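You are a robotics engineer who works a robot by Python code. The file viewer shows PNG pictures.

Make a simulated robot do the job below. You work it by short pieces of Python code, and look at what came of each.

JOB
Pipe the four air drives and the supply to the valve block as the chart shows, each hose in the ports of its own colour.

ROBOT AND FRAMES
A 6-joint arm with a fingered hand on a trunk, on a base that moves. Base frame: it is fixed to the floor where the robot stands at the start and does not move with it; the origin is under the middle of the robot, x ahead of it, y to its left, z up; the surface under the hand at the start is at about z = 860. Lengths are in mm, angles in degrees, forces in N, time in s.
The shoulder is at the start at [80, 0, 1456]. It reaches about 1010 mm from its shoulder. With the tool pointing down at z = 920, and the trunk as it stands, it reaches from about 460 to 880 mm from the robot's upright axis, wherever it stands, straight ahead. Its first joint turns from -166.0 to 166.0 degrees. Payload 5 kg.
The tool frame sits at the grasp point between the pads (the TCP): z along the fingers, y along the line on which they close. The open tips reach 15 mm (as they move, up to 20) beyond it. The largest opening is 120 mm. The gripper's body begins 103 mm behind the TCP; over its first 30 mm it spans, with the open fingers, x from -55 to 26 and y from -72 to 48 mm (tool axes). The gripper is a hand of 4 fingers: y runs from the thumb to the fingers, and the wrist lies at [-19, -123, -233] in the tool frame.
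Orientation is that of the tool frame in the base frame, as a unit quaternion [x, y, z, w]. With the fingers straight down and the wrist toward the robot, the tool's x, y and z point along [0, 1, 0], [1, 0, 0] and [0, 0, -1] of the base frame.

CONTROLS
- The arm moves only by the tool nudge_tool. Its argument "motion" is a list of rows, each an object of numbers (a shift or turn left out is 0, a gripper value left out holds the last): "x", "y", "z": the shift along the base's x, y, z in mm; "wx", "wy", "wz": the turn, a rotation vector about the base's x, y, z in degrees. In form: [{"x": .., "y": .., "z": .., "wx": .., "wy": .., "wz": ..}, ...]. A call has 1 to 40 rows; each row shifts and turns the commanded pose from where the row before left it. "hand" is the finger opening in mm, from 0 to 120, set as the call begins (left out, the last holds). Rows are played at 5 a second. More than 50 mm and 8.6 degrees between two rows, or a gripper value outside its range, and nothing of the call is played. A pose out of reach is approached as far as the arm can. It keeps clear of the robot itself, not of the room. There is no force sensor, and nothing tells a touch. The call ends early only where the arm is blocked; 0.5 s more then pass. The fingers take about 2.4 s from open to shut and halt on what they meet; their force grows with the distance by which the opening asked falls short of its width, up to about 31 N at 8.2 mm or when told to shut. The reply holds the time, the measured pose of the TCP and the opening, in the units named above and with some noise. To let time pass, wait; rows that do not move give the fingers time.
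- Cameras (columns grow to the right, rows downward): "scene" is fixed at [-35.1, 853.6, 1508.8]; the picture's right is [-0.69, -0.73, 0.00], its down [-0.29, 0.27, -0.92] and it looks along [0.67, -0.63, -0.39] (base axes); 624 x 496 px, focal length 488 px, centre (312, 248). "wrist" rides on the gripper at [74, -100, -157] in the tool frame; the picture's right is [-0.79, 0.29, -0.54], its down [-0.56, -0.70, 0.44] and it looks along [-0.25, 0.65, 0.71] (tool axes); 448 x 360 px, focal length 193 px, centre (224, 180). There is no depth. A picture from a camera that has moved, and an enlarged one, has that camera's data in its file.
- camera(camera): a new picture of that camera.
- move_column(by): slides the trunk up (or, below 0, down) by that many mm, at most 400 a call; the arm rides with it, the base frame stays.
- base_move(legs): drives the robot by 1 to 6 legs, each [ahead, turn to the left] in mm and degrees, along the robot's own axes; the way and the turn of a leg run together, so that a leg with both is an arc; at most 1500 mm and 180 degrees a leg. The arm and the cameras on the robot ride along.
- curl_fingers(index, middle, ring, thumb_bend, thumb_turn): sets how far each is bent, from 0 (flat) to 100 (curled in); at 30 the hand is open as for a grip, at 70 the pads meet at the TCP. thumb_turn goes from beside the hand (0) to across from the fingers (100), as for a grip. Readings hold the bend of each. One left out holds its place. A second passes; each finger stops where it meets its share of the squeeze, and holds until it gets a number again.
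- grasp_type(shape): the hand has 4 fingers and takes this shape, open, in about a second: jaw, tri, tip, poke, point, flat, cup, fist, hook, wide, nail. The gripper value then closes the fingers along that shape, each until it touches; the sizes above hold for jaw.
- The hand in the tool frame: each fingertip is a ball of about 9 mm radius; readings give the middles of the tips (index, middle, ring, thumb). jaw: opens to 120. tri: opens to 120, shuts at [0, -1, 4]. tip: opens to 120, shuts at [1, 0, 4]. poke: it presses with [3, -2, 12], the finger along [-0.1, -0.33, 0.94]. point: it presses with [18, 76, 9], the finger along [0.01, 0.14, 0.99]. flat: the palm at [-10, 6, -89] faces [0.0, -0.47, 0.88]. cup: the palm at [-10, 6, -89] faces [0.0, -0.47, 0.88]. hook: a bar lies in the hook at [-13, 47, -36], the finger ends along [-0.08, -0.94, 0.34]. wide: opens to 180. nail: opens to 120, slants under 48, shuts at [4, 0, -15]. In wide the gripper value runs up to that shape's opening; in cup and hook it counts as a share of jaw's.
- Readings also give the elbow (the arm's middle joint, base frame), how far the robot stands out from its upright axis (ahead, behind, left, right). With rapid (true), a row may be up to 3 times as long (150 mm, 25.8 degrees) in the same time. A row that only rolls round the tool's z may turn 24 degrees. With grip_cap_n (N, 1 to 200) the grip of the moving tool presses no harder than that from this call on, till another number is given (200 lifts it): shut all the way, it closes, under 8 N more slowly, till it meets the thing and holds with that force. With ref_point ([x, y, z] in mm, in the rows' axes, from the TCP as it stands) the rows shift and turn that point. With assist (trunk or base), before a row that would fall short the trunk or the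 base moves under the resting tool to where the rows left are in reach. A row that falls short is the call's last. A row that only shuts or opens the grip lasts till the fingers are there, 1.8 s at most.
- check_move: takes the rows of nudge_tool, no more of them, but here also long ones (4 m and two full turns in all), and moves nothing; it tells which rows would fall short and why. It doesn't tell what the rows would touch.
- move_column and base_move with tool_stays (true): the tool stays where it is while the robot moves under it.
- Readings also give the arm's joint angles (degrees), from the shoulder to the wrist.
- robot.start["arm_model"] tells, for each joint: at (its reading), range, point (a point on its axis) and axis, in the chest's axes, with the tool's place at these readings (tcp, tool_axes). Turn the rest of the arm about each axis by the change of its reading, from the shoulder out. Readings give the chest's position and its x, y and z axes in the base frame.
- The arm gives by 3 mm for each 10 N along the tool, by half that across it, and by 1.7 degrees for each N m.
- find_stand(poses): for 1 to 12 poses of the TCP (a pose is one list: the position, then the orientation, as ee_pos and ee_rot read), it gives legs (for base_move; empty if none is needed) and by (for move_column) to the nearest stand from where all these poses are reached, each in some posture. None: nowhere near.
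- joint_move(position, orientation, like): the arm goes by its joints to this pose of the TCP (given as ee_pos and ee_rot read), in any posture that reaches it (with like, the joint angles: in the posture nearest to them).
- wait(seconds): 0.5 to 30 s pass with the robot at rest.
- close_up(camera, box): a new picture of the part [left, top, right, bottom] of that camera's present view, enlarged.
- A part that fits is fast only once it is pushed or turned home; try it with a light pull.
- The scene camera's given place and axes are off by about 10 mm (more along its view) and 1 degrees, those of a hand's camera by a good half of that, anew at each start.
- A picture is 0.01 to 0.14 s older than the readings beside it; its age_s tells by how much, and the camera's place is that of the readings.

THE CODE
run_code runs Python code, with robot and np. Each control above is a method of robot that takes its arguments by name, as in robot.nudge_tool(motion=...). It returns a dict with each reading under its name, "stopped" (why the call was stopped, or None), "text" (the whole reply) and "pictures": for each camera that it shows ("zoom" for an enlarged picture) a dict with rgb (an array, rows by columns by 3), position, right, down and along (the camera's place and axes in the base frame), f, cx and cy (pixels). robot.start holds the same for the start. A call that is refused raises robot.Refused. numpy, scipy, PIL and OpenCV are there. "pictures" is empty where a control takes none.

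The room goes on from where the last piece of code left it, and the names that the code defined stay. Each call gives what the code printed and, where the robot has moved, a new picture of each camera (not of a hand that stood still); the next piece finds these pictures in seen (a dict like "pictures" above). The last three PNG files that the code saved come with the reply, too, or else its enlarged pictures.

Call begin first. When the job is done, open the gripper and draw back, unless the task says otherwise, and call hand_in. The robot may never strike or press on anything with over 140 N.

Request:
begin()

```text
The code runs in /workdir/runs/start0.
t: 0.0
ee_pos: [715.0, 18.3, 1240.1]
ee_rot: [0.707, 0.707, -0.001, 0.0]
opening: 119.6
shape: jaw
bend: [30.0, 30.0, 30.0, 30.0, 97.0]
fingertips: [[7.7, 68.3, 4.6], [-14.1, 69.3, 5.2], [-36.3, 69.0, 0.0], [0.2, -69.1, 1.6]]
joint angles: [0.1, 44.7, 0.0, 106.4, 0.1, -114.1, -0.1]
elbow: [396.0, -0.8, 1195.3]
trunk travel left (down, up): [-735.0, 105.0]
robot x, y, heading: [1.4, 1.3, 0.2]
stands out: [807.0, 296.0, 338.0, 338.0]
chest position: [-0.6, -0.2, 1457.2]
chest axes: [[1.0, 0.0, -0.0001], [0.0, 1.0, 0.0], [0.0001, 0.0, 1.0]]
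at 0 s; pictures: scene, wrist
```

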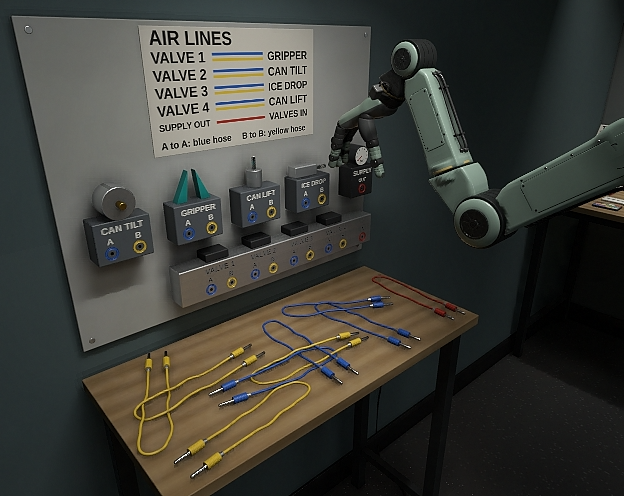

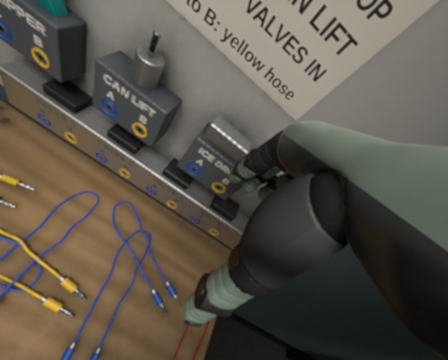

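```python
import time, json
print({k:v for k,v in robot.start.items() if k not in ('pictures','text')})
from PIL import Image
def save(p,name):
    Image.fromarray(p['rgb']).save(name)
r=robot.close_up(camera='scene',box=[130,15,330,170]); save(r['pictures']['zoom'],'a.png'); print({k:v for k,v in r['pictures']['zoom'].items() if k!='rgb'}, r['pictures']['zoom']['rgb'].shape)
r=robot.close_up(camera='scene',box=[160,130,390,315]); save(r['pictures']['zoom'],'b.png')
r=robot.close_up(camera='scene',box=[110,260,480,496]); save(r['pictures']['zoom'],'c.png')
```

```text
{'stopped': None, 't': 0.0, 'ee_pos': [715.0, 18.3, 1240.1], 'ee_rot': [0.707, 0.707, -0.001, 0.0], 'opening': 119.6, 'shape': 'jaw', 'bend': [30.0, 30.0, 30.0, 30.0, 97.0], 'fingertips': [[7.7, 68.3, 4.6], [-14.1, 69.3, 5.2], [-36.3, 69.0, 0.0], [0.2, -69.1, 1.6]], 'joint angles': [0.1, 44.7, 0.0, 106.4, 0.1, -114.1, -0.1], 'elbow': [396.0, -0.8, 1195.3], 'trunk travel left (down, up)': [-735.0, 105.0], 'robot x, y, heading': [1.4, 1.3, 0.2], 'stands out': [807.0, 296.0, 338.0, 338.0], 'chest position': [-0.6, -0.2, 1457.2], 'chest axes': [[1.0, 0.0, -0.0001], [0.0, 1.0, 0.0], [0.0001, 0.0, 1.0]], 'arm_model': {'at': [0.13, 44.71, 0.0, 106.44, 0.09, -114.15, -0.07], 'range': [[-164.0, 164.0], [-66.0, 124.0], [0.0, 0.0], [2.0, 147.0], [-164.0, 164.0], [-115.0, 115.0], [-172.0, 172.0]], 'point': [[79.8, 0.0, 105.1], [79.8, 0.0, 0.1], [165.8, -0.2, -86.7], [393.8, -0.7, -262.0], [480.1, -0.9, -185.4], [591.6, -1.2, 17.0], [633.8, -1.2, -38.9]], 'axis': [[0.0001, 0.0, -1.0], [-0.0024, -1.0, 0.0], [0.0, 0.0, 0.0], [-0.0024, -1.0, 0.0], [0.4824, -0.0011, 0.8759], [-0.001, -1.0, -0.0007], [0.6019, 0.0, -0.7986]], 'slides': [False, False, False, False, False, False, False], 'tcp': [714.6, 18.2, -216.0], 'tool_axes':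 [[0.0001, 1.0, 0.0], [1.0, -0.0001, 0.0001], [0.0001, 0.0, -1.0]]}}
{'position': array([ -35.1,  853.6, 1508.8]), 'right': array([-0.6865, -0.7272,  0.    ]), 'down': array([-0.2853,  0.2693, -0.9198]), 'along': array([ 0.6688, -0.6314, -0.3924]), 'f': 1521.7, 'cx': 567.8, 'cy': 733.2, 'age_s': 0.031} (496, 624, 3)
at 0 s; pictures: a.png, b.png, c.png
```

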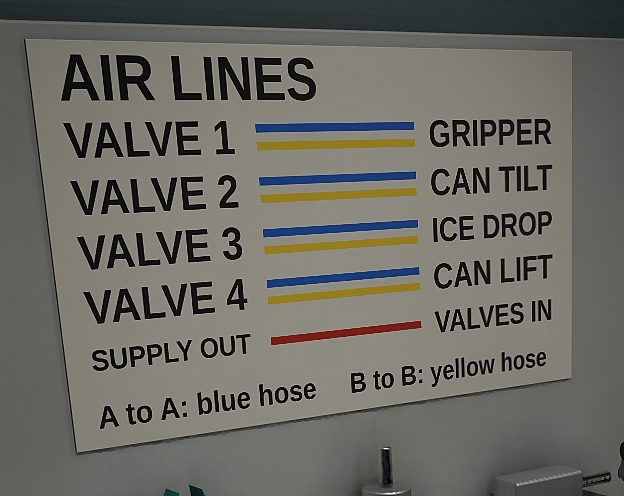

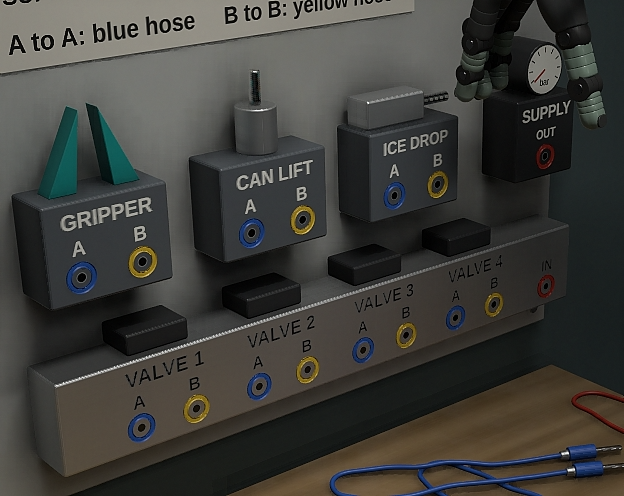

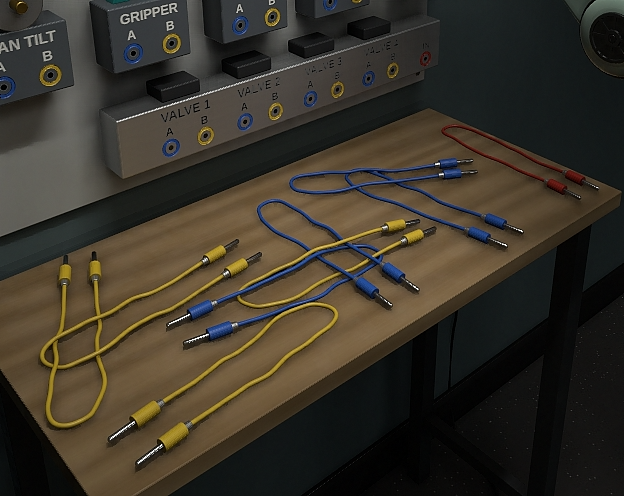

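```python
r=robot.close_up(camera='scene',box=[160,415,264,496]); save(r['pictures']['zoom'],'a.png')
r=robot.close_up(camera='scene',box=[170,230,274,312]); save(r['pictures']['zoom'],'b.png')
r=robot.close_up(camera='scene',box=[200,320,380,420]); save(r['pictures']['zoom'],'c.png')
print({k:v for k,v in robot.start['pictures']['wrist'].items() if k!='rgb'})
```

```text
{'position': array([ 616.1,   92. , 1397.2]), 'right': array([ 0.2867, -0.7902,  0.5416]), 'down': array([-0.701 , -0.5583, -0.4437]), 'along': array([ 0.653 , -0.2525, -0.714 ]), 'f': 193.1, 'cx': 224.0, 'cy': 180.0, 'age_s': 0.027}
at 0 s; pictures: a.png, b.png, c.png
```

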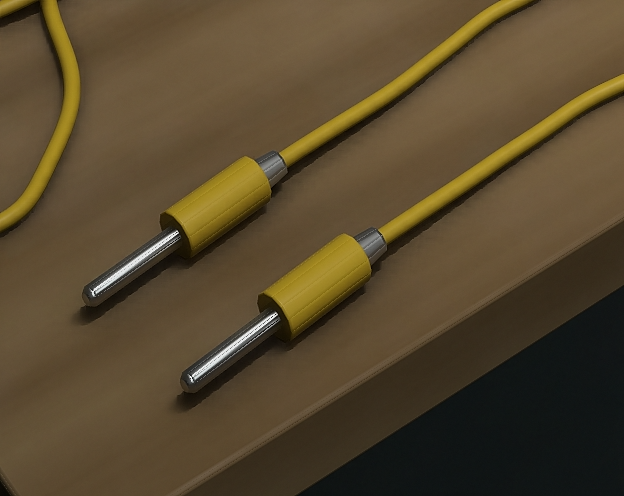

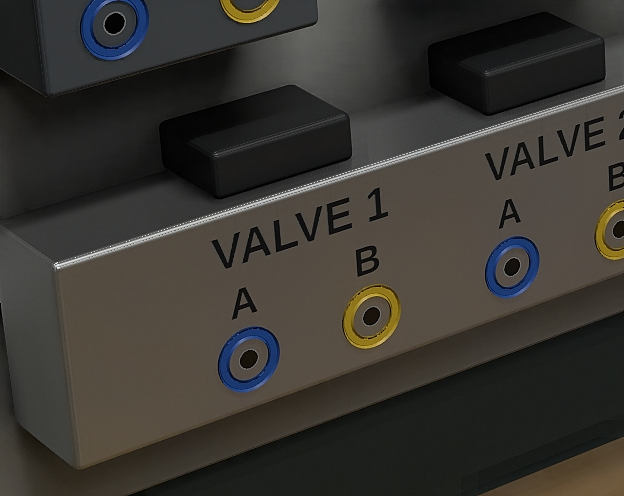

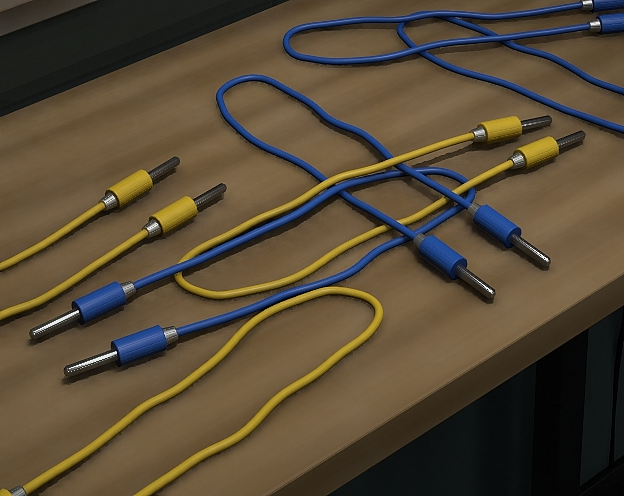

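```python
lib = r'''
import numpy as np, cv2, time, json, pickle
from PIL import Image
from scipy.spatial.transform import Rotation as Rot
np.set_printoptions(precision=1, suppress=True, linewidth=150)
def save(p,name):
    Image.fromarray(p['rgb'] if isinstance(p,dict) else p).save(name)
def ray(p,u,v):
    d=np.array(p['along'])+np.array(p['right'])*(u-p['cx'])/p['f']+np.array(p['down'])*(v-p['cy'])/p['f']
    return np.array(p['position'],float), d/np.linalg.norm(d)
def onplane(p,u,v,ax,val):
    o,d=ray(p,u,v); return o+d*(val-o[ax])/d[ax]
def proj(p,X):
    X=np.array(X,float)-np.array(p['position'])
    z=X@np.array(p['along'])
    return np.stack([p['cx']+p['f']*(X@np.array(p['right']))/z, p['cy']+p['f']*(X@np.array(p['down']))/z],-1)
def tri(rays):
    A=np.zeros((3,3));b=np.zeros(3)
    for o,d in rays:
        M=np.eye(3)-np.outer(d,d);A+=M;b+=M@o
    X=np.linalg.solve(A,b)
    return X,[float(np.linalg.norm(np.cross(X-o,d))) for o,d in rays]
'''
open('lib.py','w').write(lib); exec(lib)
S=robot.start['pictures']['scene']; W=robot.start['pictures']['wrist']
for n,s,w in [('lift A',(252.8,215.7),(109,106)),('lift B',(271.3,211.3),(140,130)),('grip B',(212.5,227.3),(40,58)),('ice A',(305.5,202.5),(196,169)),('V2B',(273.5,267.5),(70,138)),('V3B',(309.5,255),(125,173)),('blue tip',(392,303.5),(177,303))]:
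    print(n,tri([ray(S,*s),ray(W,*w)]))
for n,s in [('corner FL',(193,496)),('BL',(83,380)),('BR',(364,266)),('FR',(478,317))]:
    print(n,onplane(S,*s,2,860))
Z=r['pictures']['zoom']
for n,s in [('tip',(32,337)),('b0',(78,312)),('b1',(122,294)),('tip2',(66,372)),('b0',(116,353)),('b1',(163,337))]:
    print(n,onplane(Z,*s,2,868))
```

```text
lift A (array([ 839. ,  220.1, 1135.9]), [2.9750097728472293, 2.975009772847207])
lift B (array([ 838.1,  165.3, 1133.3]), [2.1048231802170116, 2.104823180216846])
grip B (array([ 842. ,  326.7, 1133.4]), [2.1423813796583544, 2.142381379658515])
ice A (array([ 839.4,   53.9, 1130.5]), [2.7553461121850464, 2.755346112185042])
V2B (array([ 778.9,  237.8, 1047.1]), [29.287588589828832, 29.287588589828953])
V3B (array([ 774. ,  135.8, 1047.8]), [32.38332845292248, 32.38332845292227])
blue tip (array([ 680.1, -119.9,  833.3]), [5.8669908539433075, 5.866990853943214])
corner FL [486.3 614.5 860. ]
BL [889.4 634.  860. ]
BR [ 855.2 -210.1  860. ]
FR [ 455.1 -190.4  860. ]
tip [659.4 474.8 868. ]
b0 [659.7 443.7 868. ]
b1 [655.5 416.  868. ]
tip2 [621.9 476.8 868. ]
b0 [615.8 447.9 868. ]
b1 [608.6 420.9 868. ]
at 0 s; pictures: none, as the robot has not moved
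```

```python
lib2 = r'''
class St: pass
if 'st' not in globals():
    st=St(); st.r=robot.start; st.log=[]
def upd(r):
    if 'ee_pos' in r: st.r=r
    if r.get('stopped'): print('STOPPED:',r['stopped'])
    return r
def pose(r=None):
    r=r or st.r
    return np.array(r['ee_pos'],float), Rot.from_quat(r['ee_rot'])
def rows_to(p0,R0,p1,R1,step=30,astep=6):
    dp=np.array(p1,float)-p0; w=np.degrees((R1*R0.inv()).as_rotvec())
    n=int(max(1,np.ceil(np.linalg.norm(dp)/step),np.ceil(np.linalg.norm(w)/astep)))
    return [dict(x=dp[0]/n,y=dp[1]/n,z=dp[2]/n,wx=w[0]/n,wy=w[1]/n,wz=w[2]/n) for i in range(n)]
def play(rows,**kw):
    rows=[{k:float(v) for k,v in r.items()} for r in rows]
    for i in range(0,len(rows),40):
        r=upd(robot.nudge_tool(motion=rows[i:i+40],**kw))
        if r.get('stopped'): break
    return r
def go(p1,R1=None,step=30,astep=6,**kw):
    p0,R0=pose()
    return play(rows_to(p0,R0,p1,R1 if R1 is not None else R0,step,astep),**kw)
def rel(d,step=30,**kw):
    return play(rows_to(np.zeros(3),Rot.identity(),d,Rot.identity(),step),**kw)
def grip(o,n=1,**kw):
    return play([dict(x=0)]*n,hand=o,**kw)
def zoom(cam,u,v,k):
    w,h=(624,496) if cam=='scene' else (448,360)
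    a,b=w/k/2,h/k/2
    u=min(max(u,a),w-a);v=min(max(v,b),h-b)
    r=robot.close_up(camera=cam,box=[float(u-a),float(v-b),float(u+a),float(v+b)])
    return r['pictures']['zoom']
def show():
    r=st.r; print('pos',r['ee_pos'],'rot',r['ee_rot'],'open',r['opening'],'J',r['joint angles'],'t',r['t'])
def tile(ims,name,cols=2):
    ims=[i['rgb'] if isinstance(i,dict) else i for i in ims]
    h=max(i.shape[0] for i in ims);w=max(i.shape[1] for i in ims)
    rows=(len(ims)+cols-1)//cols
    out=np.zeros((rows*h,cols*w,3),np.uint8)
    for k,i in enumerate(ims): out[(k//cols)*h:(k//cols)*h+i.shape[0],(k%cols)*w:(k%cols)*w+i.shape[1]]=i
    save(out,name)
'''
open('lib2.py','w').write(lib2); exec(lib2)
r=go([600,200,1180]); show(); print(r['text'])
ims=[]
u,v=proj(S,pose()[0]+[-20,0,50])
for sh in ['tip','tri','nail']:
    r=upd(robot.grasp_type(shape=sh)); print(sh,r['opening'],r['bend'],r['fingertips'])
    for o in (40,16):
        r=grip(o); print('  ',o,r['opening'],r['bend'],r['fingertips'])
    ims.append(zoom('scene',u,v,3.5)); 
    ims.append(zoom('wrist',250,200,2))
tile(ims,'a.png')
```

```text
pos [687.0, 66.8, 1220.5] rot [0.707, 0.707, 0.0, 0.0] open 119.8 J [-5.5, 40.4, 0.0, 112.0, -3.7, -115.3, 2.8] t 1.2
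t: 1.2
ee_pos: [687.0, 66.8, 1220.5]
ee_rot: [0.707, 0.707, 0.0, 0.0]
opening: 119.8
shape: jaw
bend: [30.0, 30.0, 30.0, 30.0, 97.0]
fingertips: [[7.7, 68.3, 4.6], [-14.1, 69.3, 5.2], [-36.3, 69.0, 0.0], [0.2, -69.1, 1.6]]
joint angles: [-5.5, 40.4, 0.0, 112.0, -3.7, -115.3, 2.8]
elbow: [370.1, 26.8, 1170.9]
out of reach, approached as far as the arm can: row 3 (row 3: joint 5 at its end (1 is at the shoulder); short by 27.0 mm and 0.0 degrees)
joints allow a turn about the tool's z of: [0.0, -30.0]
trunk travel left (down, up): [-735.0, 105.0]
robot x, y, heading: [1.4, 1.3, 0.2]
stands out: [778.0, 296.0, 338.0, 338.0]
chest position: [-0.7, -0.1, 1457.2]
chest axes: [[1.0, -0.0001, -0.0001], [0.0001, 1.0, -0.0001], [0.0001, 0.0001, 1.0]]
tip 115.8 [32.0, 90.0, 94.0, 30.0, 97.0] [[-0.1, 64.3, 5.0], [-12.7, -4.2, -50.2], [-33.3, -10.2, -63.4], [0.0, -69.9, 2.3]]
   40 36.8 [59.0, 93.0, 95.0, 58.0, 100.0] [[0.7, 25.1, 4.0], [-11.2, -3.4, -55.5], [-33.9, -8.4, -65.6], [0.3, -26.7, 2.3]]
   16 14.8 [71.0, 94.0, 96.0, 65.0, 100.0] [[3.2, 9.5, 3.6], [-11.6, -4.2, -58.1], [-32.7, -7.8, -68.2], [0.6, -11.2, 2.3]]
tri 112.1 [30.0, 33.0, 95.0, 33.0, 98.0] [[10.6, 67.6, 4.3], [-11.5, 64.1, 5.1], [-32.9, -7.3, -65.4], [0.5, -69.3, 3.5]]
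   40 39.7 [57.0, 57.0, 95.0, 56.0, 100.0] [[10.9, 28.5, 5.4], [-11.0, 28.2, 3.9], [-33.0, -8.3, -66.0], [-0.1, -29.0, 2.4]]
   16 14.4 [65.0, 65.0, 95.0, 65.0, 100.0] [[10.2, 15.9, 4.8], [-10.9, 16.5, 5.2], [-33.0, -8.3, -66.0], [1.0, -17.2, 4.0]]
nail 107.6 [31.0, 92.0, 95.0, 34.0, 98.0] [[-0.3, 68.5, 2.9], [-12.4, -3.9, -53.1], [-33.0, -8.3, -66.0], [0.0, -69.5, 2.3]]
   40 39.9 [67.0, 93.0, 95.0, 48.0, 100.0] [[3.2, 29.2, -15.1], [-10.5, -4.3, -56.0], [-33.4, -8.1, -65.3], [2.7, -29.4, -16.2]]
   16 14.2 [73.0, 93.0, 95.0, 48.0, 100.0] [[5.2, 16.3, -14.9], [-10.3, -3.8, -54.7], [-33.4, -8.1, -65.3], [3.3, -18.0, -16.7]]
at 15 s; pictures: scene, wrist, a.png
```

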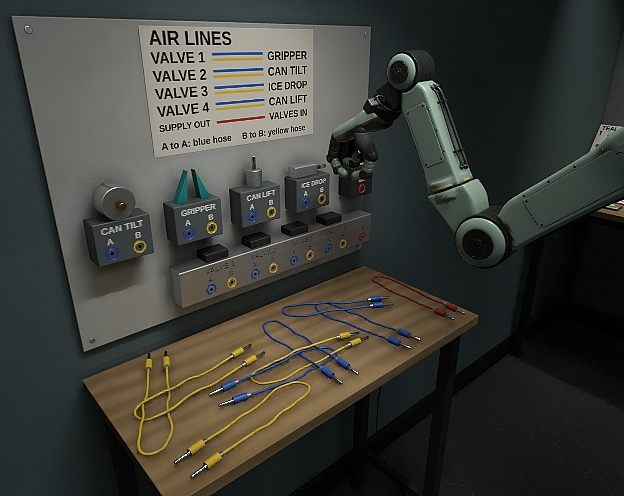

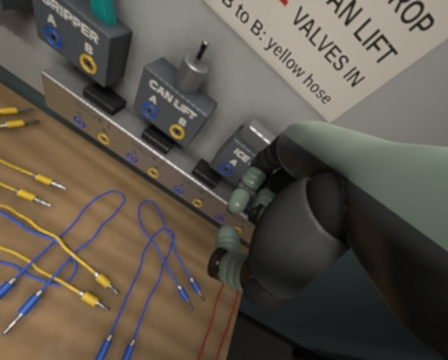

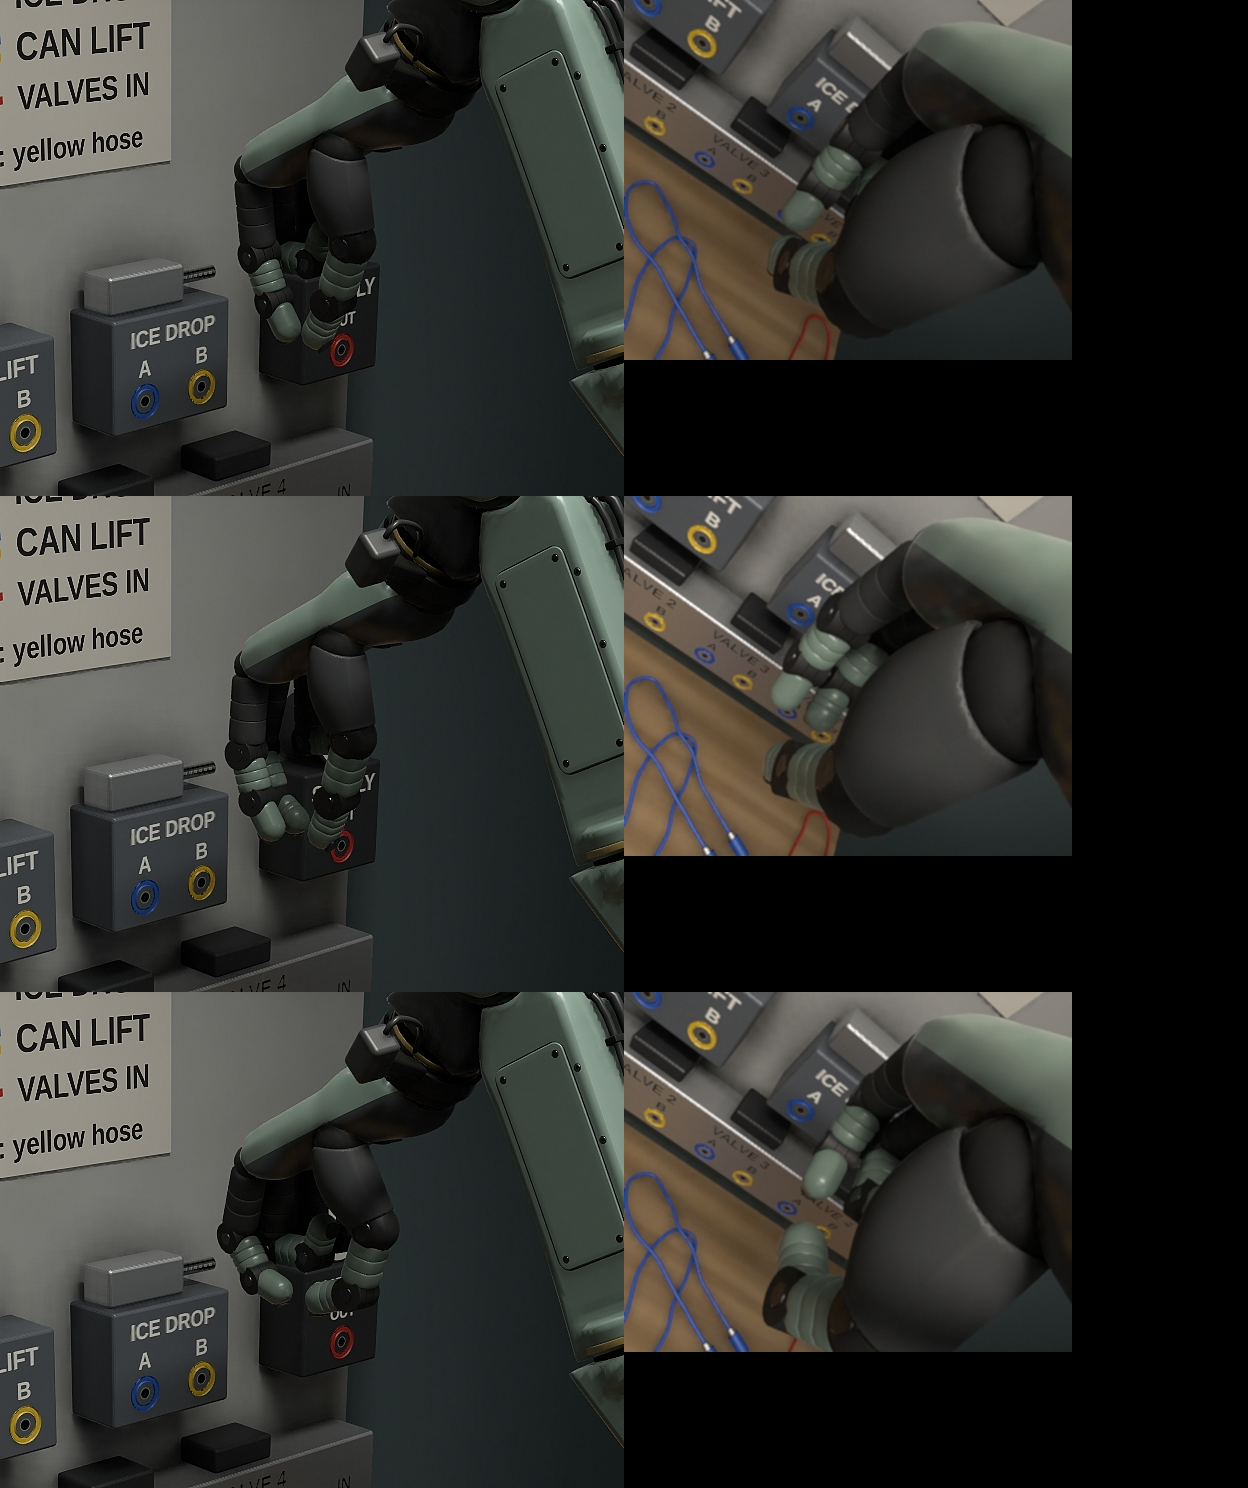

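```python
lib3 = r'''
from scipy.optimize import least_squares
AM=robot.start['arm_model']
JI=[0,1,3,4,5,6]
Q0=np.array(AM['at'])[JI]; QL=np.array(AM['range'])[JI]
JP=np.array(AM['point'])[JI]; JA=np.array(AM['axis'])[JI]; JA=JA/np.linalg.norm(JA,axis=1)[:,None]
T0=np.array(AM['tcp']); RT0=Rot.from_matrix(np.array(AM['tool_axes']).T).as_matrix()
def rotm(a,t):
    K=np.array([[0,-a[2],a[1]],[a[2],0,-a[0]],[-a[1],a[0],0]]);return np.eye(3)+np.sin(t)*K+(1-np.cos(t))*K@K
def chest(r=None):
    r=r or st.r
    return np.array(r['chest position'],float), np.array(r['chest axes']).T
def fk(q,ch=None,full=False):
    c,Rc=ch or chest()
    R=Rc.copy();t=c.copy();pts=[];axs=[]
    for i in range(6):
        pts.append(R@JP[i]+t);axs.append(R@JA[i])
        Ri=rotm(JA[i],np.radians(q[i]-Q0[i]))
        t=t+R@(JP[i]-Ri@JP[i]);R=R@Ri
    if full: return R@T0+t,R@RT0,np.array(pts),np.array(axs)
    return R@T0+t,R@RT0
def curq(): return np.array(st.r['joint angles'])[JI]
def ik_local(p,R,q,ch=None,it=40):
    q=np.array(q,float);Rm=R.as_matrix()
    for k in range(it):
        t,Rt,pts,axs=fk(q,ch,True)
        e=np.r_[p-t,200*Rot.from_matrix(Rm@Rt.T).as_rotvec()]
        if np.linalg.norm(e)<0.05: return q,True
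        J=np.vstack([np.cross(axs,t-pts).T,200*axs.T])
        dq=np.linalg.solve(J.T@J+4*np.eye(6),J.T@e)
        m=np.abs(dq).max()
        if m>0.4: dq*=0.4/m
        q=q+np.degrees(dq)
    return q,False
WT=RT0.T@(JP[4]-T0)
def ik_all(p,R,ch=None):
    c,Rc=ch or chest()
    p=np.array(p,float)
    w=Rc.T@(p+R.apply(WT)-c)
    q1=-np.degrees(np.arctan2(w[1],w[0]))
    out=[]
    for q5,q6,q7 in [(0,-70,0),(90,-70,0),(-90,-70,0),(180,-70,0),(0,-70,180),(90,-70,180),(-90,-70,180)]:
        q,ok=ik_local(p,R,[q1,30,70,q5,q6,q7],ch)
        if ok:
            q=(q+180)%360-180
            if q[2]<0: continue
            q2=q.copy();q2[3]+=180;q2[5]+=180;q2[4]=-q2[4]
            q2,ok2=ik_local(p,R,q2,ch); q2=(q2+180)%360-180
            return [q,q2] if ok2 else [q]
    return []
def margin(q): return float(np.min(np.minimum(q-QL[:,0],QL[:,1]-q)))
def mkch(x,y,h,z=1457.2): return np.array([x,y,z],float),Rot.from_euler('z',h,degrees=True).as_matrix()
def Rplug(yaw,th,roll=0):
    # pin heading yaw (deg), tool tilted th toward the pin, rolled about the pin
    t=np.radians(th)
    M=np.array([[np.cos(t),0,np.sin(t)],[0,-1,0],[np.sin(t),0,-np.cos(t)]])
    return Rot.from_euler('z',yaw,degrees=True)*Rot.from_euler('x',roll,degrees=True)*Rot.from_matrix(M)
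def pathcheck(p1,R1,q=None,p0=None,R0=None,n=15,ch=None):
    if p0 is None: p0,R0=pose()
    if q is None: q=curq()
    w=(R1*R0.inv()).as_rotvec();worst=1e9;jump=0
    for s in np.linspace(0,1,n+1)[1:]:
        q2,ok=ik_local(p0+(np.array(p1)-p0)*s,Rot.from_rotvec(w*s)*R0,q,ch)
        if not ok: return -999,999,q2
        jump=max(jump,np.abs(q2-q).max());q=q2;worst=min(worst,margin(q))
    return round(worst,1),round(jump,1),q
'''
open('lib3.py','w').write(lib3); exec(lib3)
print(fk(curq()),pose()[0],WT)
px=dict(TA=(113,253),TB=(139.5,246.5),GA=(188,233.5),GB=(212.5,227.3),LA=(252.8,215.7),LB=(271.3,211.3),IA=(305.5,202.5),IB=(322,199),SO=(362,188),
 V1A=(211.5,289.5),V1B=(232,282.5),V2A=(255.5,274),V2B=(273.5,268),V3A=(294,260),V3B=(309.5,255),V4A=(328,248.5),V4B=(342.5,243.5),IN=(361.5,237))
P0={k:onplane(S,*v,0,839) for k,v in px.items()}
for k,v in P0.items(): print(k,v)
for n,w in dict(V1A=(43,119),V1B=(70,138),V2A=(101,158),V2B=(125,173),V3A=(153,192),V3B=(174,204),V4A=(197,220),V4B=(215,232)).items():
    print(n,tri([ray(S,*px[n]),ray(W,*w)]))
Z=zoom('scene',290,370,1.5)
```

```text
(array([ 685.1,   65.9, 1222.4]), array([[-0.,  1.,  0.],
       [ 1.,  0.,  0.],
       [ 0.,  0., -1.]])) [ 686.7   66.8 1220.1] [ -19.4 -123.  -233. ]
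TA [ 839.   546.9 1137.5]
TB [ 839.   494.4 1135.6]
GA [ 839.   387.2 1134.2]
GB [ 839.   327.1 1132.6]
LA [ 839.   217.6 1133. ]
LB [ 839.   162.6 1130.9]
IA [ 839.    51.1 1128.4]
IB [ 839.    -7.7 1125.1]
SO [ 839.  -166.2 1123.5]
V1A [839.  343.6 985.4]
V1B [839.  287.4 983.5]
V2A [839.  218.3 982.5]
V2B [839.  161.8 980.2]
V3A [839.   93.  980.8]
V3B [839.   37.6 978.2]
V4A [839.  -32.7 976.6]
V4B [839.  -91.2 974.9]
IN [ 839.  -173.1  972.3]
V1A (array([844.1, 342.9, 985.1]), [2.802375264827906, 2.8023752648281564])
V1B (array([841.6, 287.3, 983.7]), [1.7934597838665045, 1.793459783866301])
V2A (array([839.8, 219.6, 983.8]), [1.9049166326428573, 1.904916632643074])
V2B (array([839.7, 164. , 982.1]), [2.564330512592815, 2.5643305125924774])
V3A (array([838.8,  93.4, 981.1]), [0.21776004774330204, 0.21776004774286684])
V3B (array([841.5,  37.1, 977.9]), [1.4460762764499095, 1.446076276449749])
V4A (array([838.2, -31. , 977.5]), [0.627166676319262, 0.6271666763189032])
V4B (array([836.3, -87.5, 976.8]), [0.5778971577045485, 0.5778971577046809])
at 15 s; pictures: 025_zoom.png
```

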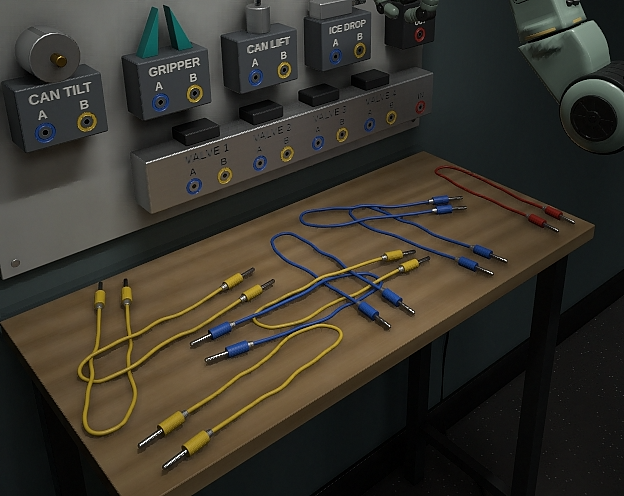

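```python
pl=dict(Y1a=((175,422),(140,447)),Y1b=((197,442),(164,470)),Y2a=((100,299),(101,281)),Y2b=((126,295),(125,277)),Y3a=((234,281),(253,269)),Y3b=((253,292),(274,280)),
Y4a=((394,256),(415,252)),Y4b=((409,265),(429,259)),B1a=((220,331),(192,343)),B1b=((237,349),(207,361)),B2a=((367,311),(388,327)),B2b=((391,298),(413,312)),
B3a=((439,200),(460,197)),B3b=((444,210),(467,208)),B4a=((468,263),(493,273)),B4b=((483,252),(505,260)),R1a=((535,219),(557,230)),R1b=((552,211),(574,220)))
PL={}
for k,(b,t) in pl.items():
    B=onplane(Z,*b,2,863);T=onplane(Z,*t,2,863);y=np.degrees(np.arctan2(*(T-B)[[1,0]]));PL[k]=(B,y);print(k,B,round(y),round(np.linalg.norm(T-B)))
for bx,by in [(0,0),(0,200),(50,200),(0,300),(-60,250)]:
  print('base',bx,by)
  out=[]
  for k,p in P0.items():
    best=[]
    for z in (1457,1560,1350):
        s=ik_all(p+[-15,0,0],Rplug(0,35),mkch(bx,by,0,z)); best.append(int(max([margin(q) for q in s]+[-99])))
    out.append(f'{k}:{best}')
  print(' '.join(out));out=[]
  for k,(p,y) in PL.items():
    best=[]
    for z in (1457,1560,1350):
        s=ik_all(p,Rplug(y,35),mkch(bx,by,0,z)); best.append(int(max([margin(q) for q in s]+[-99])))
    out.append(f'{k}:{best}')
  print(' '.join(out))
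```

```text
Y1a [564.4 556.7 863. ] 96 48
Y1b [522.2 554.3 863. ] 100 47
Y2a [840.6 512.6 863. ] -28 46
Y2b [823.6 480.7 863. ] -26 47
Y3a [744.2 346.4 863. ] -82 40
Y3b [702.7 342.1 863. ] -87 41
Y4a [625.7 123.2 863. ] -115 36
Y4b [592.6 124.6 863. ] -107 37
B1a [662.8 427.2 863. ] 83 41
B1b [617.5 431.7 863. ] 79 42
B2a [556.9 252.2 863. ] 175 44
B2b [554.3 205.8 863. ] 179 43
B3a [694.  -68.7 863. ] -118 41
B3b [664.6 -47.2 863. ] -124 42
B4a [533.2  53.7 863. ] -172 43
B4b [536.   11.6 863. ] -170 38
R1a [ 537.  -137.2  863. ] 175 46
R1b [ 531.9 -182.6  863. ] -179 43
base 0 0
TA:[-99, -99, -99] TB:[-99, -99, -99] GA:[-99, -99, -99] GB:[-99, -99, 18] LA:[18, 29, 11] LB:[18, 28, 10] IA:[20, 30, 12] IB:[23, 33, 14] SO:[30, 42, 20] V1A:[-99, -99, -99] V1B:[-99, -99, 22] V2A:[22, -99, 22] V2B:[34, -99, 22] V3A:[34, 19, 23] V3B:[36, 33, 25] V4A:[39, 40, 28] V4B:[43, 42, 31] IN:[48, 41, 35]
Y1a:[58, -99, 60] Y1b:[65, 35, 57] Y2a:[-99, -99, -99] Y2b:[-99, -99, -99] Y3a:[-99, -99, -99] Y3b:[-99, -99, -99] Y4a:[-99, -99, -99] Y4b:[-99, -99, -99] B1a:[62, 28, 58] B1b:[71, 44, 55] B2a:[-99, -99, 5] B2b:[12, -99, 0] B3a:[-99, -99, -99] B3b:[-99, -99, -99] B4a:[6, -99, -14] B4b:[-99, -99, -16] R1a:[-99, -99, -12] R1b:[-99, -99, -10]
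base 0 200
TA:[-99, -99, -99] TB:[22, -99, 13] GA:[18, 28, 10] GB:[18, 28, 10] LA:[21, 31, 12] LB:[23, 34, 14] IA:[29, 40, 18] IB:[32, 44, 22] SO:[43, 55, 32] V1A:[33, -99, 22] V1B:[34, 24, 23] V2A:[36, 37, 25] V2B:[39, 42, 28] V3A:[43, 44, 31] V3B:[47, 43, 34] V4A:[52, 39, 38] V4B:[56, 30, 43] IN:[46, -99, 49]
Y1a:[59, 63, 43] Y1b:[53, 70, 37] Y2a:[-99, -99, -99] Y2b:[-99, -99, -99] Y3a:[-99, -99, -99] Y3b:[-99, -99, -99] Y4a:[-99, -99, -99] Y4b:[-99, -99, -13] B1a:[64, 57, 48] B1b:[55, 68, 39] B2a:[11, -99, -7] B2b:[-99, -99, -10] B3a:[-99, -99, -99] B3b:[-99, -99, -99] B4a:[-99, -99, -14] B4b:[-99, -99, -99] R1a:[-99, -99, -99] R1b:[-99, -99, -99]
base 50 200
TA:[16, -99, 8] TB:[13, 23, 5] GA:[12, 21, 4] GB:[13, 22, 5] LA:[16, 26, 7] LB:[19, 29, 9] IA:[24, 36, 13] IB:[28, 40, 16] SO:[38, 51, 27] V1A:[26, 34, 16] V1B:[28, 38, 18] V2A:[31, 44, 20] V2B:[35, 47, 23] V3A:[39, 52, 26] V3B:[42, 56, 30] V4A:[47, 57, 34] V4B:[52, 52, 38] IN:[59, 40, 44]
Y1a:[51, 68, 35] Y1b:[47, 64, 31] Y2a:[-99, -99, -99] Y2b:[-99, -99, -99] Y3a:[-99, -99, -99] Y3b:[-99, -99, -99] Y4a:[-99, -99, -16] Y4b:[0, -99, -25] B1a:[55, 68, 39] B1b:[47, 65, 32] B2a:[1, -99, -12] B2b:[-1, -99, -16] B3a:[-99, -99, -99] B3b:[-99, -99, -99] B4a:[-1, -99, -24] B4b:[-99, -99, -22] R1a:[-99, -99, -99] R1b:[-99, -99, -99]
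base 0 300
TA:[19, 28, 11] TB:[18, 28, 10] GA:[19, 29, 11] GB:[21, 31, 12] LA:[25, 36, 15] LB:[28, 39, 18] IA:[34, 46, 24] IB:[39, 51, 28] SO:[51, 35, 42] V1A:[35, 35, 24] V1B:[38, 41, 26] V2A:[41, 44, 29] V2B:[45, 44, 32] V3A:[49, 42, 36] V3B:[54, 36, 40] V4A:[53, 18, 45] V4B:[43, -99, 51] IN:[-99, -99, 44]
Y1a:[53, 70, 37] Y1b:[48, 65, 32] Y2a:[-99, -99, -99] Y2b:[-99, -99, -99] Y3a:[-99, -99, -99] Y3b:[-99, -99, -99] Y4a:[-99, -99, -99] Y4b:[-99, -99, -9] B1a:[62, 60, 46] B1b:[53, 69, 37] B2a:[-99, -99, -10] B2b:[-99, -99, -11] B3a:[-99, -99, -99] B3b:[-99, -99, -99] B4a:[-99, -99, -99] B4b:[-99, -99, -99] R1a:[-99, -99, -99] R1b:[-99, -99, -99]
base -60 250
TA:[-99, -99, -99] TB:[-99, -99, -99] GA:[27, 23, 19] GB:[27, 38, 19] LA:[30, 41, 21] LB:[32, 43, 23] IA:[38, 50, 28] IB:[43, 45, 32] SO:[34, -99, 43] V1A:[18, -99, 31] V1B:[33, -99, 32] V2A:[41, -99, 34] V2B:[43, -99, 37] V3A:[43, -99, 40] V3B:[40, -99, 44] V4A:[31, -99, 49] V4B:[-99, -99, 44] IN:[-99, -99, 22]
Y1a:[66, 55, 49] Y1b:[59, 63, 43] Y2a:[-99, -99, -99] Y2b:[-99, -99, -99] Y3a:[-99, -99, -99] Y3b:[-99, -99, -99] Y4a:[-99, -99, -99] Y4b:[-99, -99, -99] B1a:[68, 41, 52] B1b:[64, 57, 48] B2a:[-99, -99, -99] B2b:[-99, -99, -99] B3a:[-99, -99, -99] B3b:[-99, -99, -99] B4a:[-99, -99, -99] B4b:[-99, -99, -99] R1a:[-99, -99, -99] R1b:[-99, -99, -99]
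at 15 s; pictures: none, as the robot has not moved
```

```python
t0=time.time()
for i in range(5):
    r=robot.camera(camera='wrist'); p=r['pictures']['wrist']; print(r.get('ee_pos'),r.get('ee_rot'),p['position'],np.round(p['along'],4).tolist())
print(r.keys(), time.time()-t0)
for i in range(4):
    r=upd(robot.wait(seconds=0.5)); print(r['ee_pos'],r['ee_rot'],r['joint angles'])
lib4=r'''
def rectify(p,C,e1,e2,half,res):
    n=int(2*half*res)+1
    g=(np.arange(n)-(n-1)/2)/res
    X=np.array(C)[None,None]+g[None,:,None]*np.array(e1)[None,None]+g[:,None,None]*np.array(e2)[None,None]
    uv=proj(p,X).astype(np.float32)-0.5
    return cv2.remap(p['rgb'],uv[...,0],uv[...,1],cv2.INTER_LINEAR,borderMode=cv2.BORDER_CONSTANT)
'''
exec(lib4)
ims=[]
for k in ['TA','GB','LA','V1A','V2B','IN']:
    z=zoom('scene',*px[k],6); ims.append(rectify(z,P0[k],[0,-1,0],[0,0,-1],20,7))
Wn=robot.camera(camera='wrist')['pictures']['wrist']
for k in ['GB','LA','LB','V1A','V2B','V3A']:
    z=zoom('wrist',*proj(Wn,P0[k]),4); ims.append(rectify(z,P0[k],[0,-1,0],[0,0,-1],20,7))
tile(ims,'a.png',3); print(time.time()-t0)
```

```text
None None [ 586.8  139.1 1377.5] [0.6559, -0.251, -0.7119]
None None [ 586.8  139.1 1377.5] [0.6559, -0.251, -0.7119]
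None None [ 586.8  139.1 1377.5] [0.6559, -0.251, -0.7119]
None None [ 586.8  139.1 1377.5] [0.6559, -0.251, -0.7119]
None None [ 586.8  139.1 1377.5] [0.6559, -0.251, -0.7119]
dict_keys(['stopped', 'text', 'taken', 'pictures']) 1.84067702293396
[686.7, 66.8, 1220.1] [0.708, 0.707, 0.0, 0.001] [-5.5, 40.3, 0.0, 112.1, -3.6, -115.3, 2.8]
[686.7, 66.8, 1220.1] [0.708, 0.707, 0.0, 0.001] [-5.5, 40.3, 0.0, 112.1, -3.6, -115.3, 2.8]
[686.7, 66.8, 1220.1] [0.708, 0.707, 0.0, 0.001] [-5.5, 40.3, 0.0, 112.1, -3.6, -115.3, 2.8]
[686.7, 66.8, 1220.1] [0.708, 0.707, 0.0, 0.001] [-5.5, 40.3, 0.0, 112.1, -3.6, -115.3, 2.8]
10.275570154190063
at 18 s; pictures: scene, wrist, a.png
```

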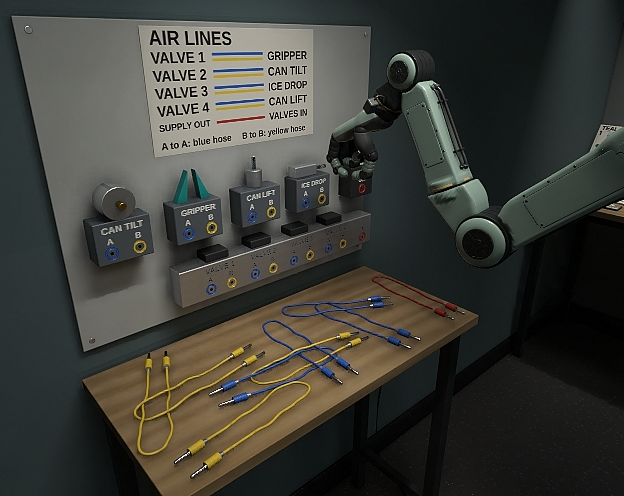

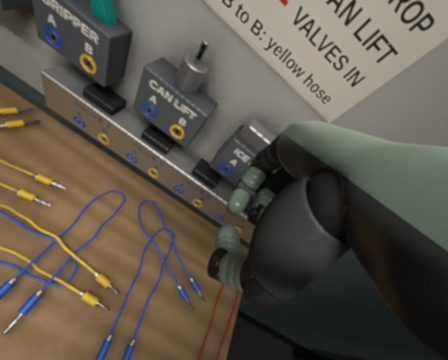

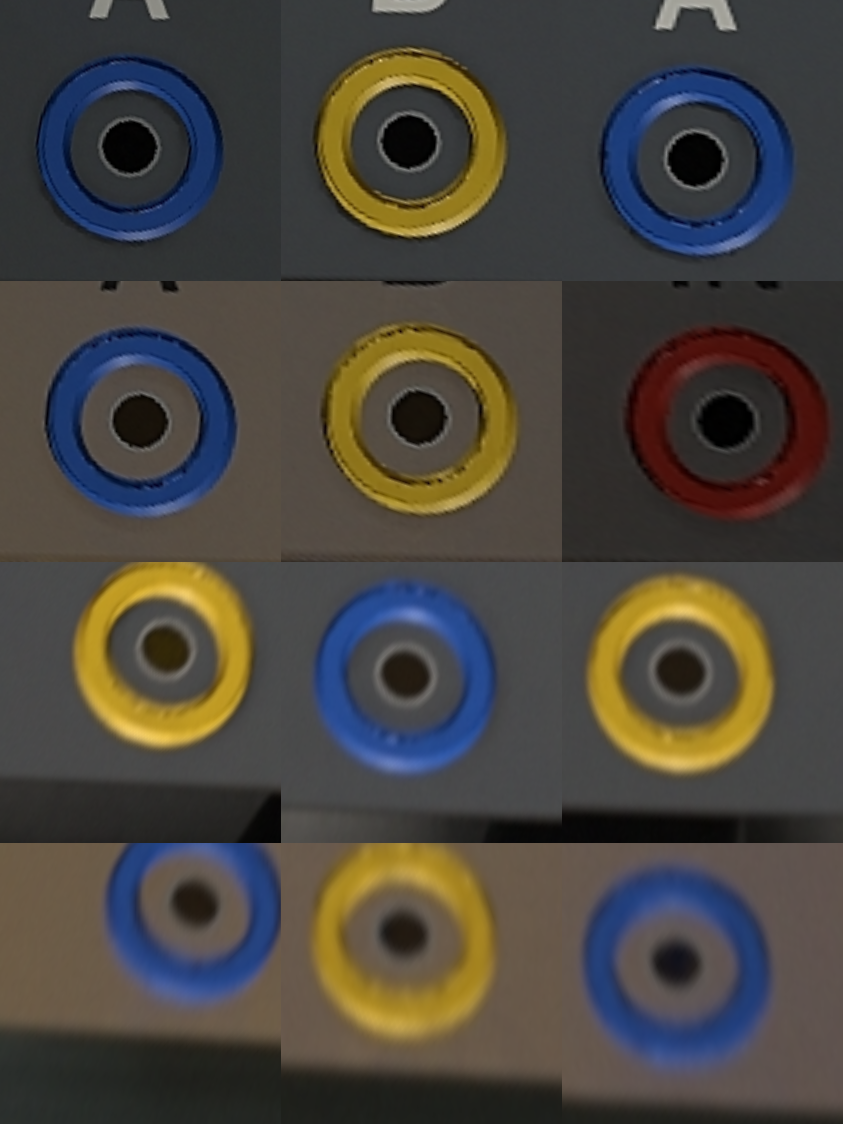

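```python
lib4+=r'''
HS=np.array([[0,28,4,10],[0,-28,4,10],[0,48,-35,14],[0,-48,-35,16],[-14,35,-30,13],[-36,35,-38,13],[-45,35,-85,16],[12,35,-85,16],[10,-50,-90,22],[-45,-20,-120,20],[-20,-70,-160,45],[74,-100,-157,26],[-19,-123,-233,60]],float)
TABZ=855.;FACEX=839.
def clear(p,R,q=None,ch=None):
    P=np.array(p)+R.apply(HS[:,:3]);r=HS[:,3]
    if q is not None:
        _,_,pts,_=fk(q,ch,True)
        A=np.array([pts[2]+(pts[4]-pts[2])*s for s in np.linspace(0,1,5)])
        P=np.vstack([P,A]);r=np.r_[r,[70]*5]
    over=P[:,0]+r>450
    return float(np.min((P[:,2]-r-TABZ)[over])) if over.any() else 999., float(np.min(FACEX-P[:,0]-r))
def pathfull(p1,R1,p0=None,R0=None,q=None,n=15,ch=None):
    if p0 is None: p0,R0=pose()
    if q is None: q=curq()
    w=(R1*R0.inv()).as_rotvec();worst=1e9;jump=0;cz=cx=1e9
    for s in np.linspace(0,1,n+1)[1:]:
        p=p0+(np.array(p1)-p0)*s;R=Rot.from_rotvec(w*s)*R0
        q2,ok=ik_local(p,R,q,ch)
        if not ok: return dict(m=-999,j=999,cz=0,cx=0,q=q2)
        jump=max(jump,np.abs(q2-q).max());q=q2;worst=min(worst,margin(q))
        a,b=clear(p,R,q,ch);cz=min(cz,a);cx=min(cx,b)
    return dict(m=round(worst,1),j=round(float(jump),1),cz=round(cz),cx=round(cx),q=q)
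def find_port(z,C,half=32,res=6):
    im=rectify(z,C,[0,-1,0],[0,0,-1],half,res).astype(np.float32)
    g=im.mean(2);mx=im.max(2);sat=(mx-im.min(2))/(mx+10)
    n=int(14*res);yy,xx=np.mgrid[-n:n+1,-n:n+1]/res;rr=np.hypot(xx,yy)
    def K(m): return (m/m.sum()).astype(np.float32)
    lg=np.log(mx+8)
    d=cv2.filter2D(lg,-1,K((rr>4.3)&(rr<6.8))-K(rr<3.3))
    s=cv2.filter2D(sat,-1,K((rr>9.5)&(rr<12.5))-K((rr>4.5)&(rr<7)))
    valid=cv2.erode((mx>0).astype(np.uint8),np.ones((int(12*res),)*2,np.uint8))>0
    sc=np.clip(d,0,None)*np.clip(s,0,None)*valid
    j,i=np.unravel_index(np.argmax(sc),sc.shape)
    Y,X=np.mgrid[:g.shape[0],:g.shape[1]]
    ci,cj=float(i),float(j)
    for k in range(4):
        R_=np.hypot(X-ci,Y-cj)/res
        lo=np.median(g[R_<2]);hi=np.median(g[(R_>4.8)&(R_<6.3)])
        w=np.clip((hi-g)/(hi-lo+1e-6)*2-0.5,0,1)*(R_<5.2)
        if w.sum()<1: return None,0,im
        ci=(w*X).sum()/w.sum();cj=(w*Y).sum()/w.sum()
    c=(g.shape[0]-1)/2
    P=np.array(C)+np.array([0,-(ci-c)/res,-(cj-c)/res])
    rad=np.sqrt(w.sum()/np.pi)/res
    cv2.circle(im,(int(round(ci)),int(round(cj))),int(4*res),(255,0,255),1)
    return P,(float(d[j,i]),float(s[j,i]),float(rad)),im.astype(np.uint8)
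def campose(z): return np.array(z['position'],float),np.array([z['right'],z['down'],z['along']],float).T
def normuv(z,X):
    o,M=campose(z);v=M.T@(np.array(X)-o);return v[:2]/v[2]
'''
exec(lib4); open('lib4.py','w').write(lib4)
OBS=[]
for k in px:
    z=zoom('scene',*px[k],6); P,sc,im=find_port(z,P0[k],half=20)
    print(k,None if P is None else P-P0[k],np.round(sc,2).tolist())
    if P is not None and sc[0]>0.4 and sc[1]>0.15 and 3<sc[2]<4.8: OBS.append(dict(cam='scene',k=k,uv=normuv(z,P),cp=campose(z),view=-1))
cands=[([700,100,1130],Rplug(60,20,0)),([720,160,1060],Rplug(40,45,10)),([700,230,1000],Rplug(30,60,20)),([730,60,1000],Rplug(10,50,0)),([730,-120,1000],Rplug(0,45,0)),([700,-200,1050],Rplug(40,50,-10)),([720,-100,1130],Rplug(10,60,20)),([680,100,1150],Rplug(20,70,30)),([640,330,1120],Rplug(60,55,0))]
p,R=pose();q=curq()
for p1,R1 in cands:
    d=pathfull(p1,R1,p,R,q);print(p1,d);p,R,q=np.array(p1,float),R1,d['q']
```

```text
TA [ 0.  -9.  16.6] [0.14, 0.14, 3.64]
TB [  0.   -1.3 -16.5] [0.12, 0.17, 3.91]
GA [ 0.  -3.7 16.9] [0.14, 0.16, 3.54]
GB [  0.   -0.4 -16.5] [0.14, 0.13, 3.81]
LA [  0.   -8.  -16.5] [0.17, 0.14, 3.64]
LB [  0.   -7.1 -15.8] [0.17, 0.14, 2.93]
IA [ 0.   0.  17.6] [0.15, 0.19, 3.38]
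IB [  0.    6.6 -19.5] [0.12, 0.25, 1.97]
SO [ 0.   4.  16.4] [0.18, 0.2, 3.67]
V1A [0. 0. 0.] [1.13, 0.52, 3.76]
V1B [0.  0.1 0.5] [1.13, 0.53, 3.78]
V2A [ 0.   0.4 -0.3] [1.24, 0.55, 3.79]
V2B [0.  0.4 0.6] [1.16, 0.56, 3.79]
V3A [ 0.  -0.3 -1.7] [1.13, 0.57, 3.75]
V3B [ 0.  -1.7 19.3] [0.71, 0.22, 2.21]
V4A [ 0.  -6.6 18. ] [0.27, 0.2, 2.19]
V4B [ 0.  -0.9 19.4] [0.6, 0.24, 2.03]
IN [ 0.  -9.6 19. ] [0.18, 0.29, 1.35]
[700, 100, 1130] {'m': 1.1, 'j': 2.7, 'cz': 261, 'cx': 88, 'q': array([ -9.4,  26.9, 111.9,  -9.9, -98.3,  41. ])}
[720, 160, 1060] {'m': 18.0, 'j': 3.0, 'cz': 187, 'cx': 89, 'q': array([-14.9,  16.4, 106.5, -12.4, -75.8,  82. ])}
[700, 230, 1000] {'m': 40.3, 'j': 2.9, 'cz': 109, 'cx': 91, 'q': array([-26.2,   9.9,  98.9, -26. , -60.4, 120. ])}
[730, 60, 1000] {'m': 44.7, 'j': 1.5, 'cz': 110, 'cx': 91, 'q': array([-18.5,  13.1,  94.4, -46.8, -70.3, 117.3])}
[730, -120, 1000] {'m': 44.5, 'j': 1.2, 'cz': 129, 'cx': 91, 'q': array([ -0.4,  14.5,  95.2, -40. , -70.3, 106.2])}
[700, -200, 1050] {'m': 41.9, 'j': 6.0, 'cz': 135, 'cx': 97, 'q': array([ 29. ,  10. , 103.2,  24.9, -51.1,  30.5])}
[720, -100, 1130] {'m': 30.7, 'j': 5.6, 'cz': 184, 'cx': 101, 'q': array([  7.7,  14.5, 116.3, -11.8, -77.4, 100.2])}
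[680, 100, 1150] {'m': 22.7, 'j': 1.6, 'cz': 239, 'cx': 104, 'q': array([-14.6,   8.8, 124.3, -18.6, -78.2, 121.2])}
[640, 330, 1120] {'m': 22.8, 'j': 3.1, 'cz': 243, 'cx': 139, 'q': array([-31.5,  11.5, 115.2, -13.8, -65.3,  79.6])}
at 18 s; pictures: 064_zoom.png, 065_zoom.png, 066_zoom.png
```

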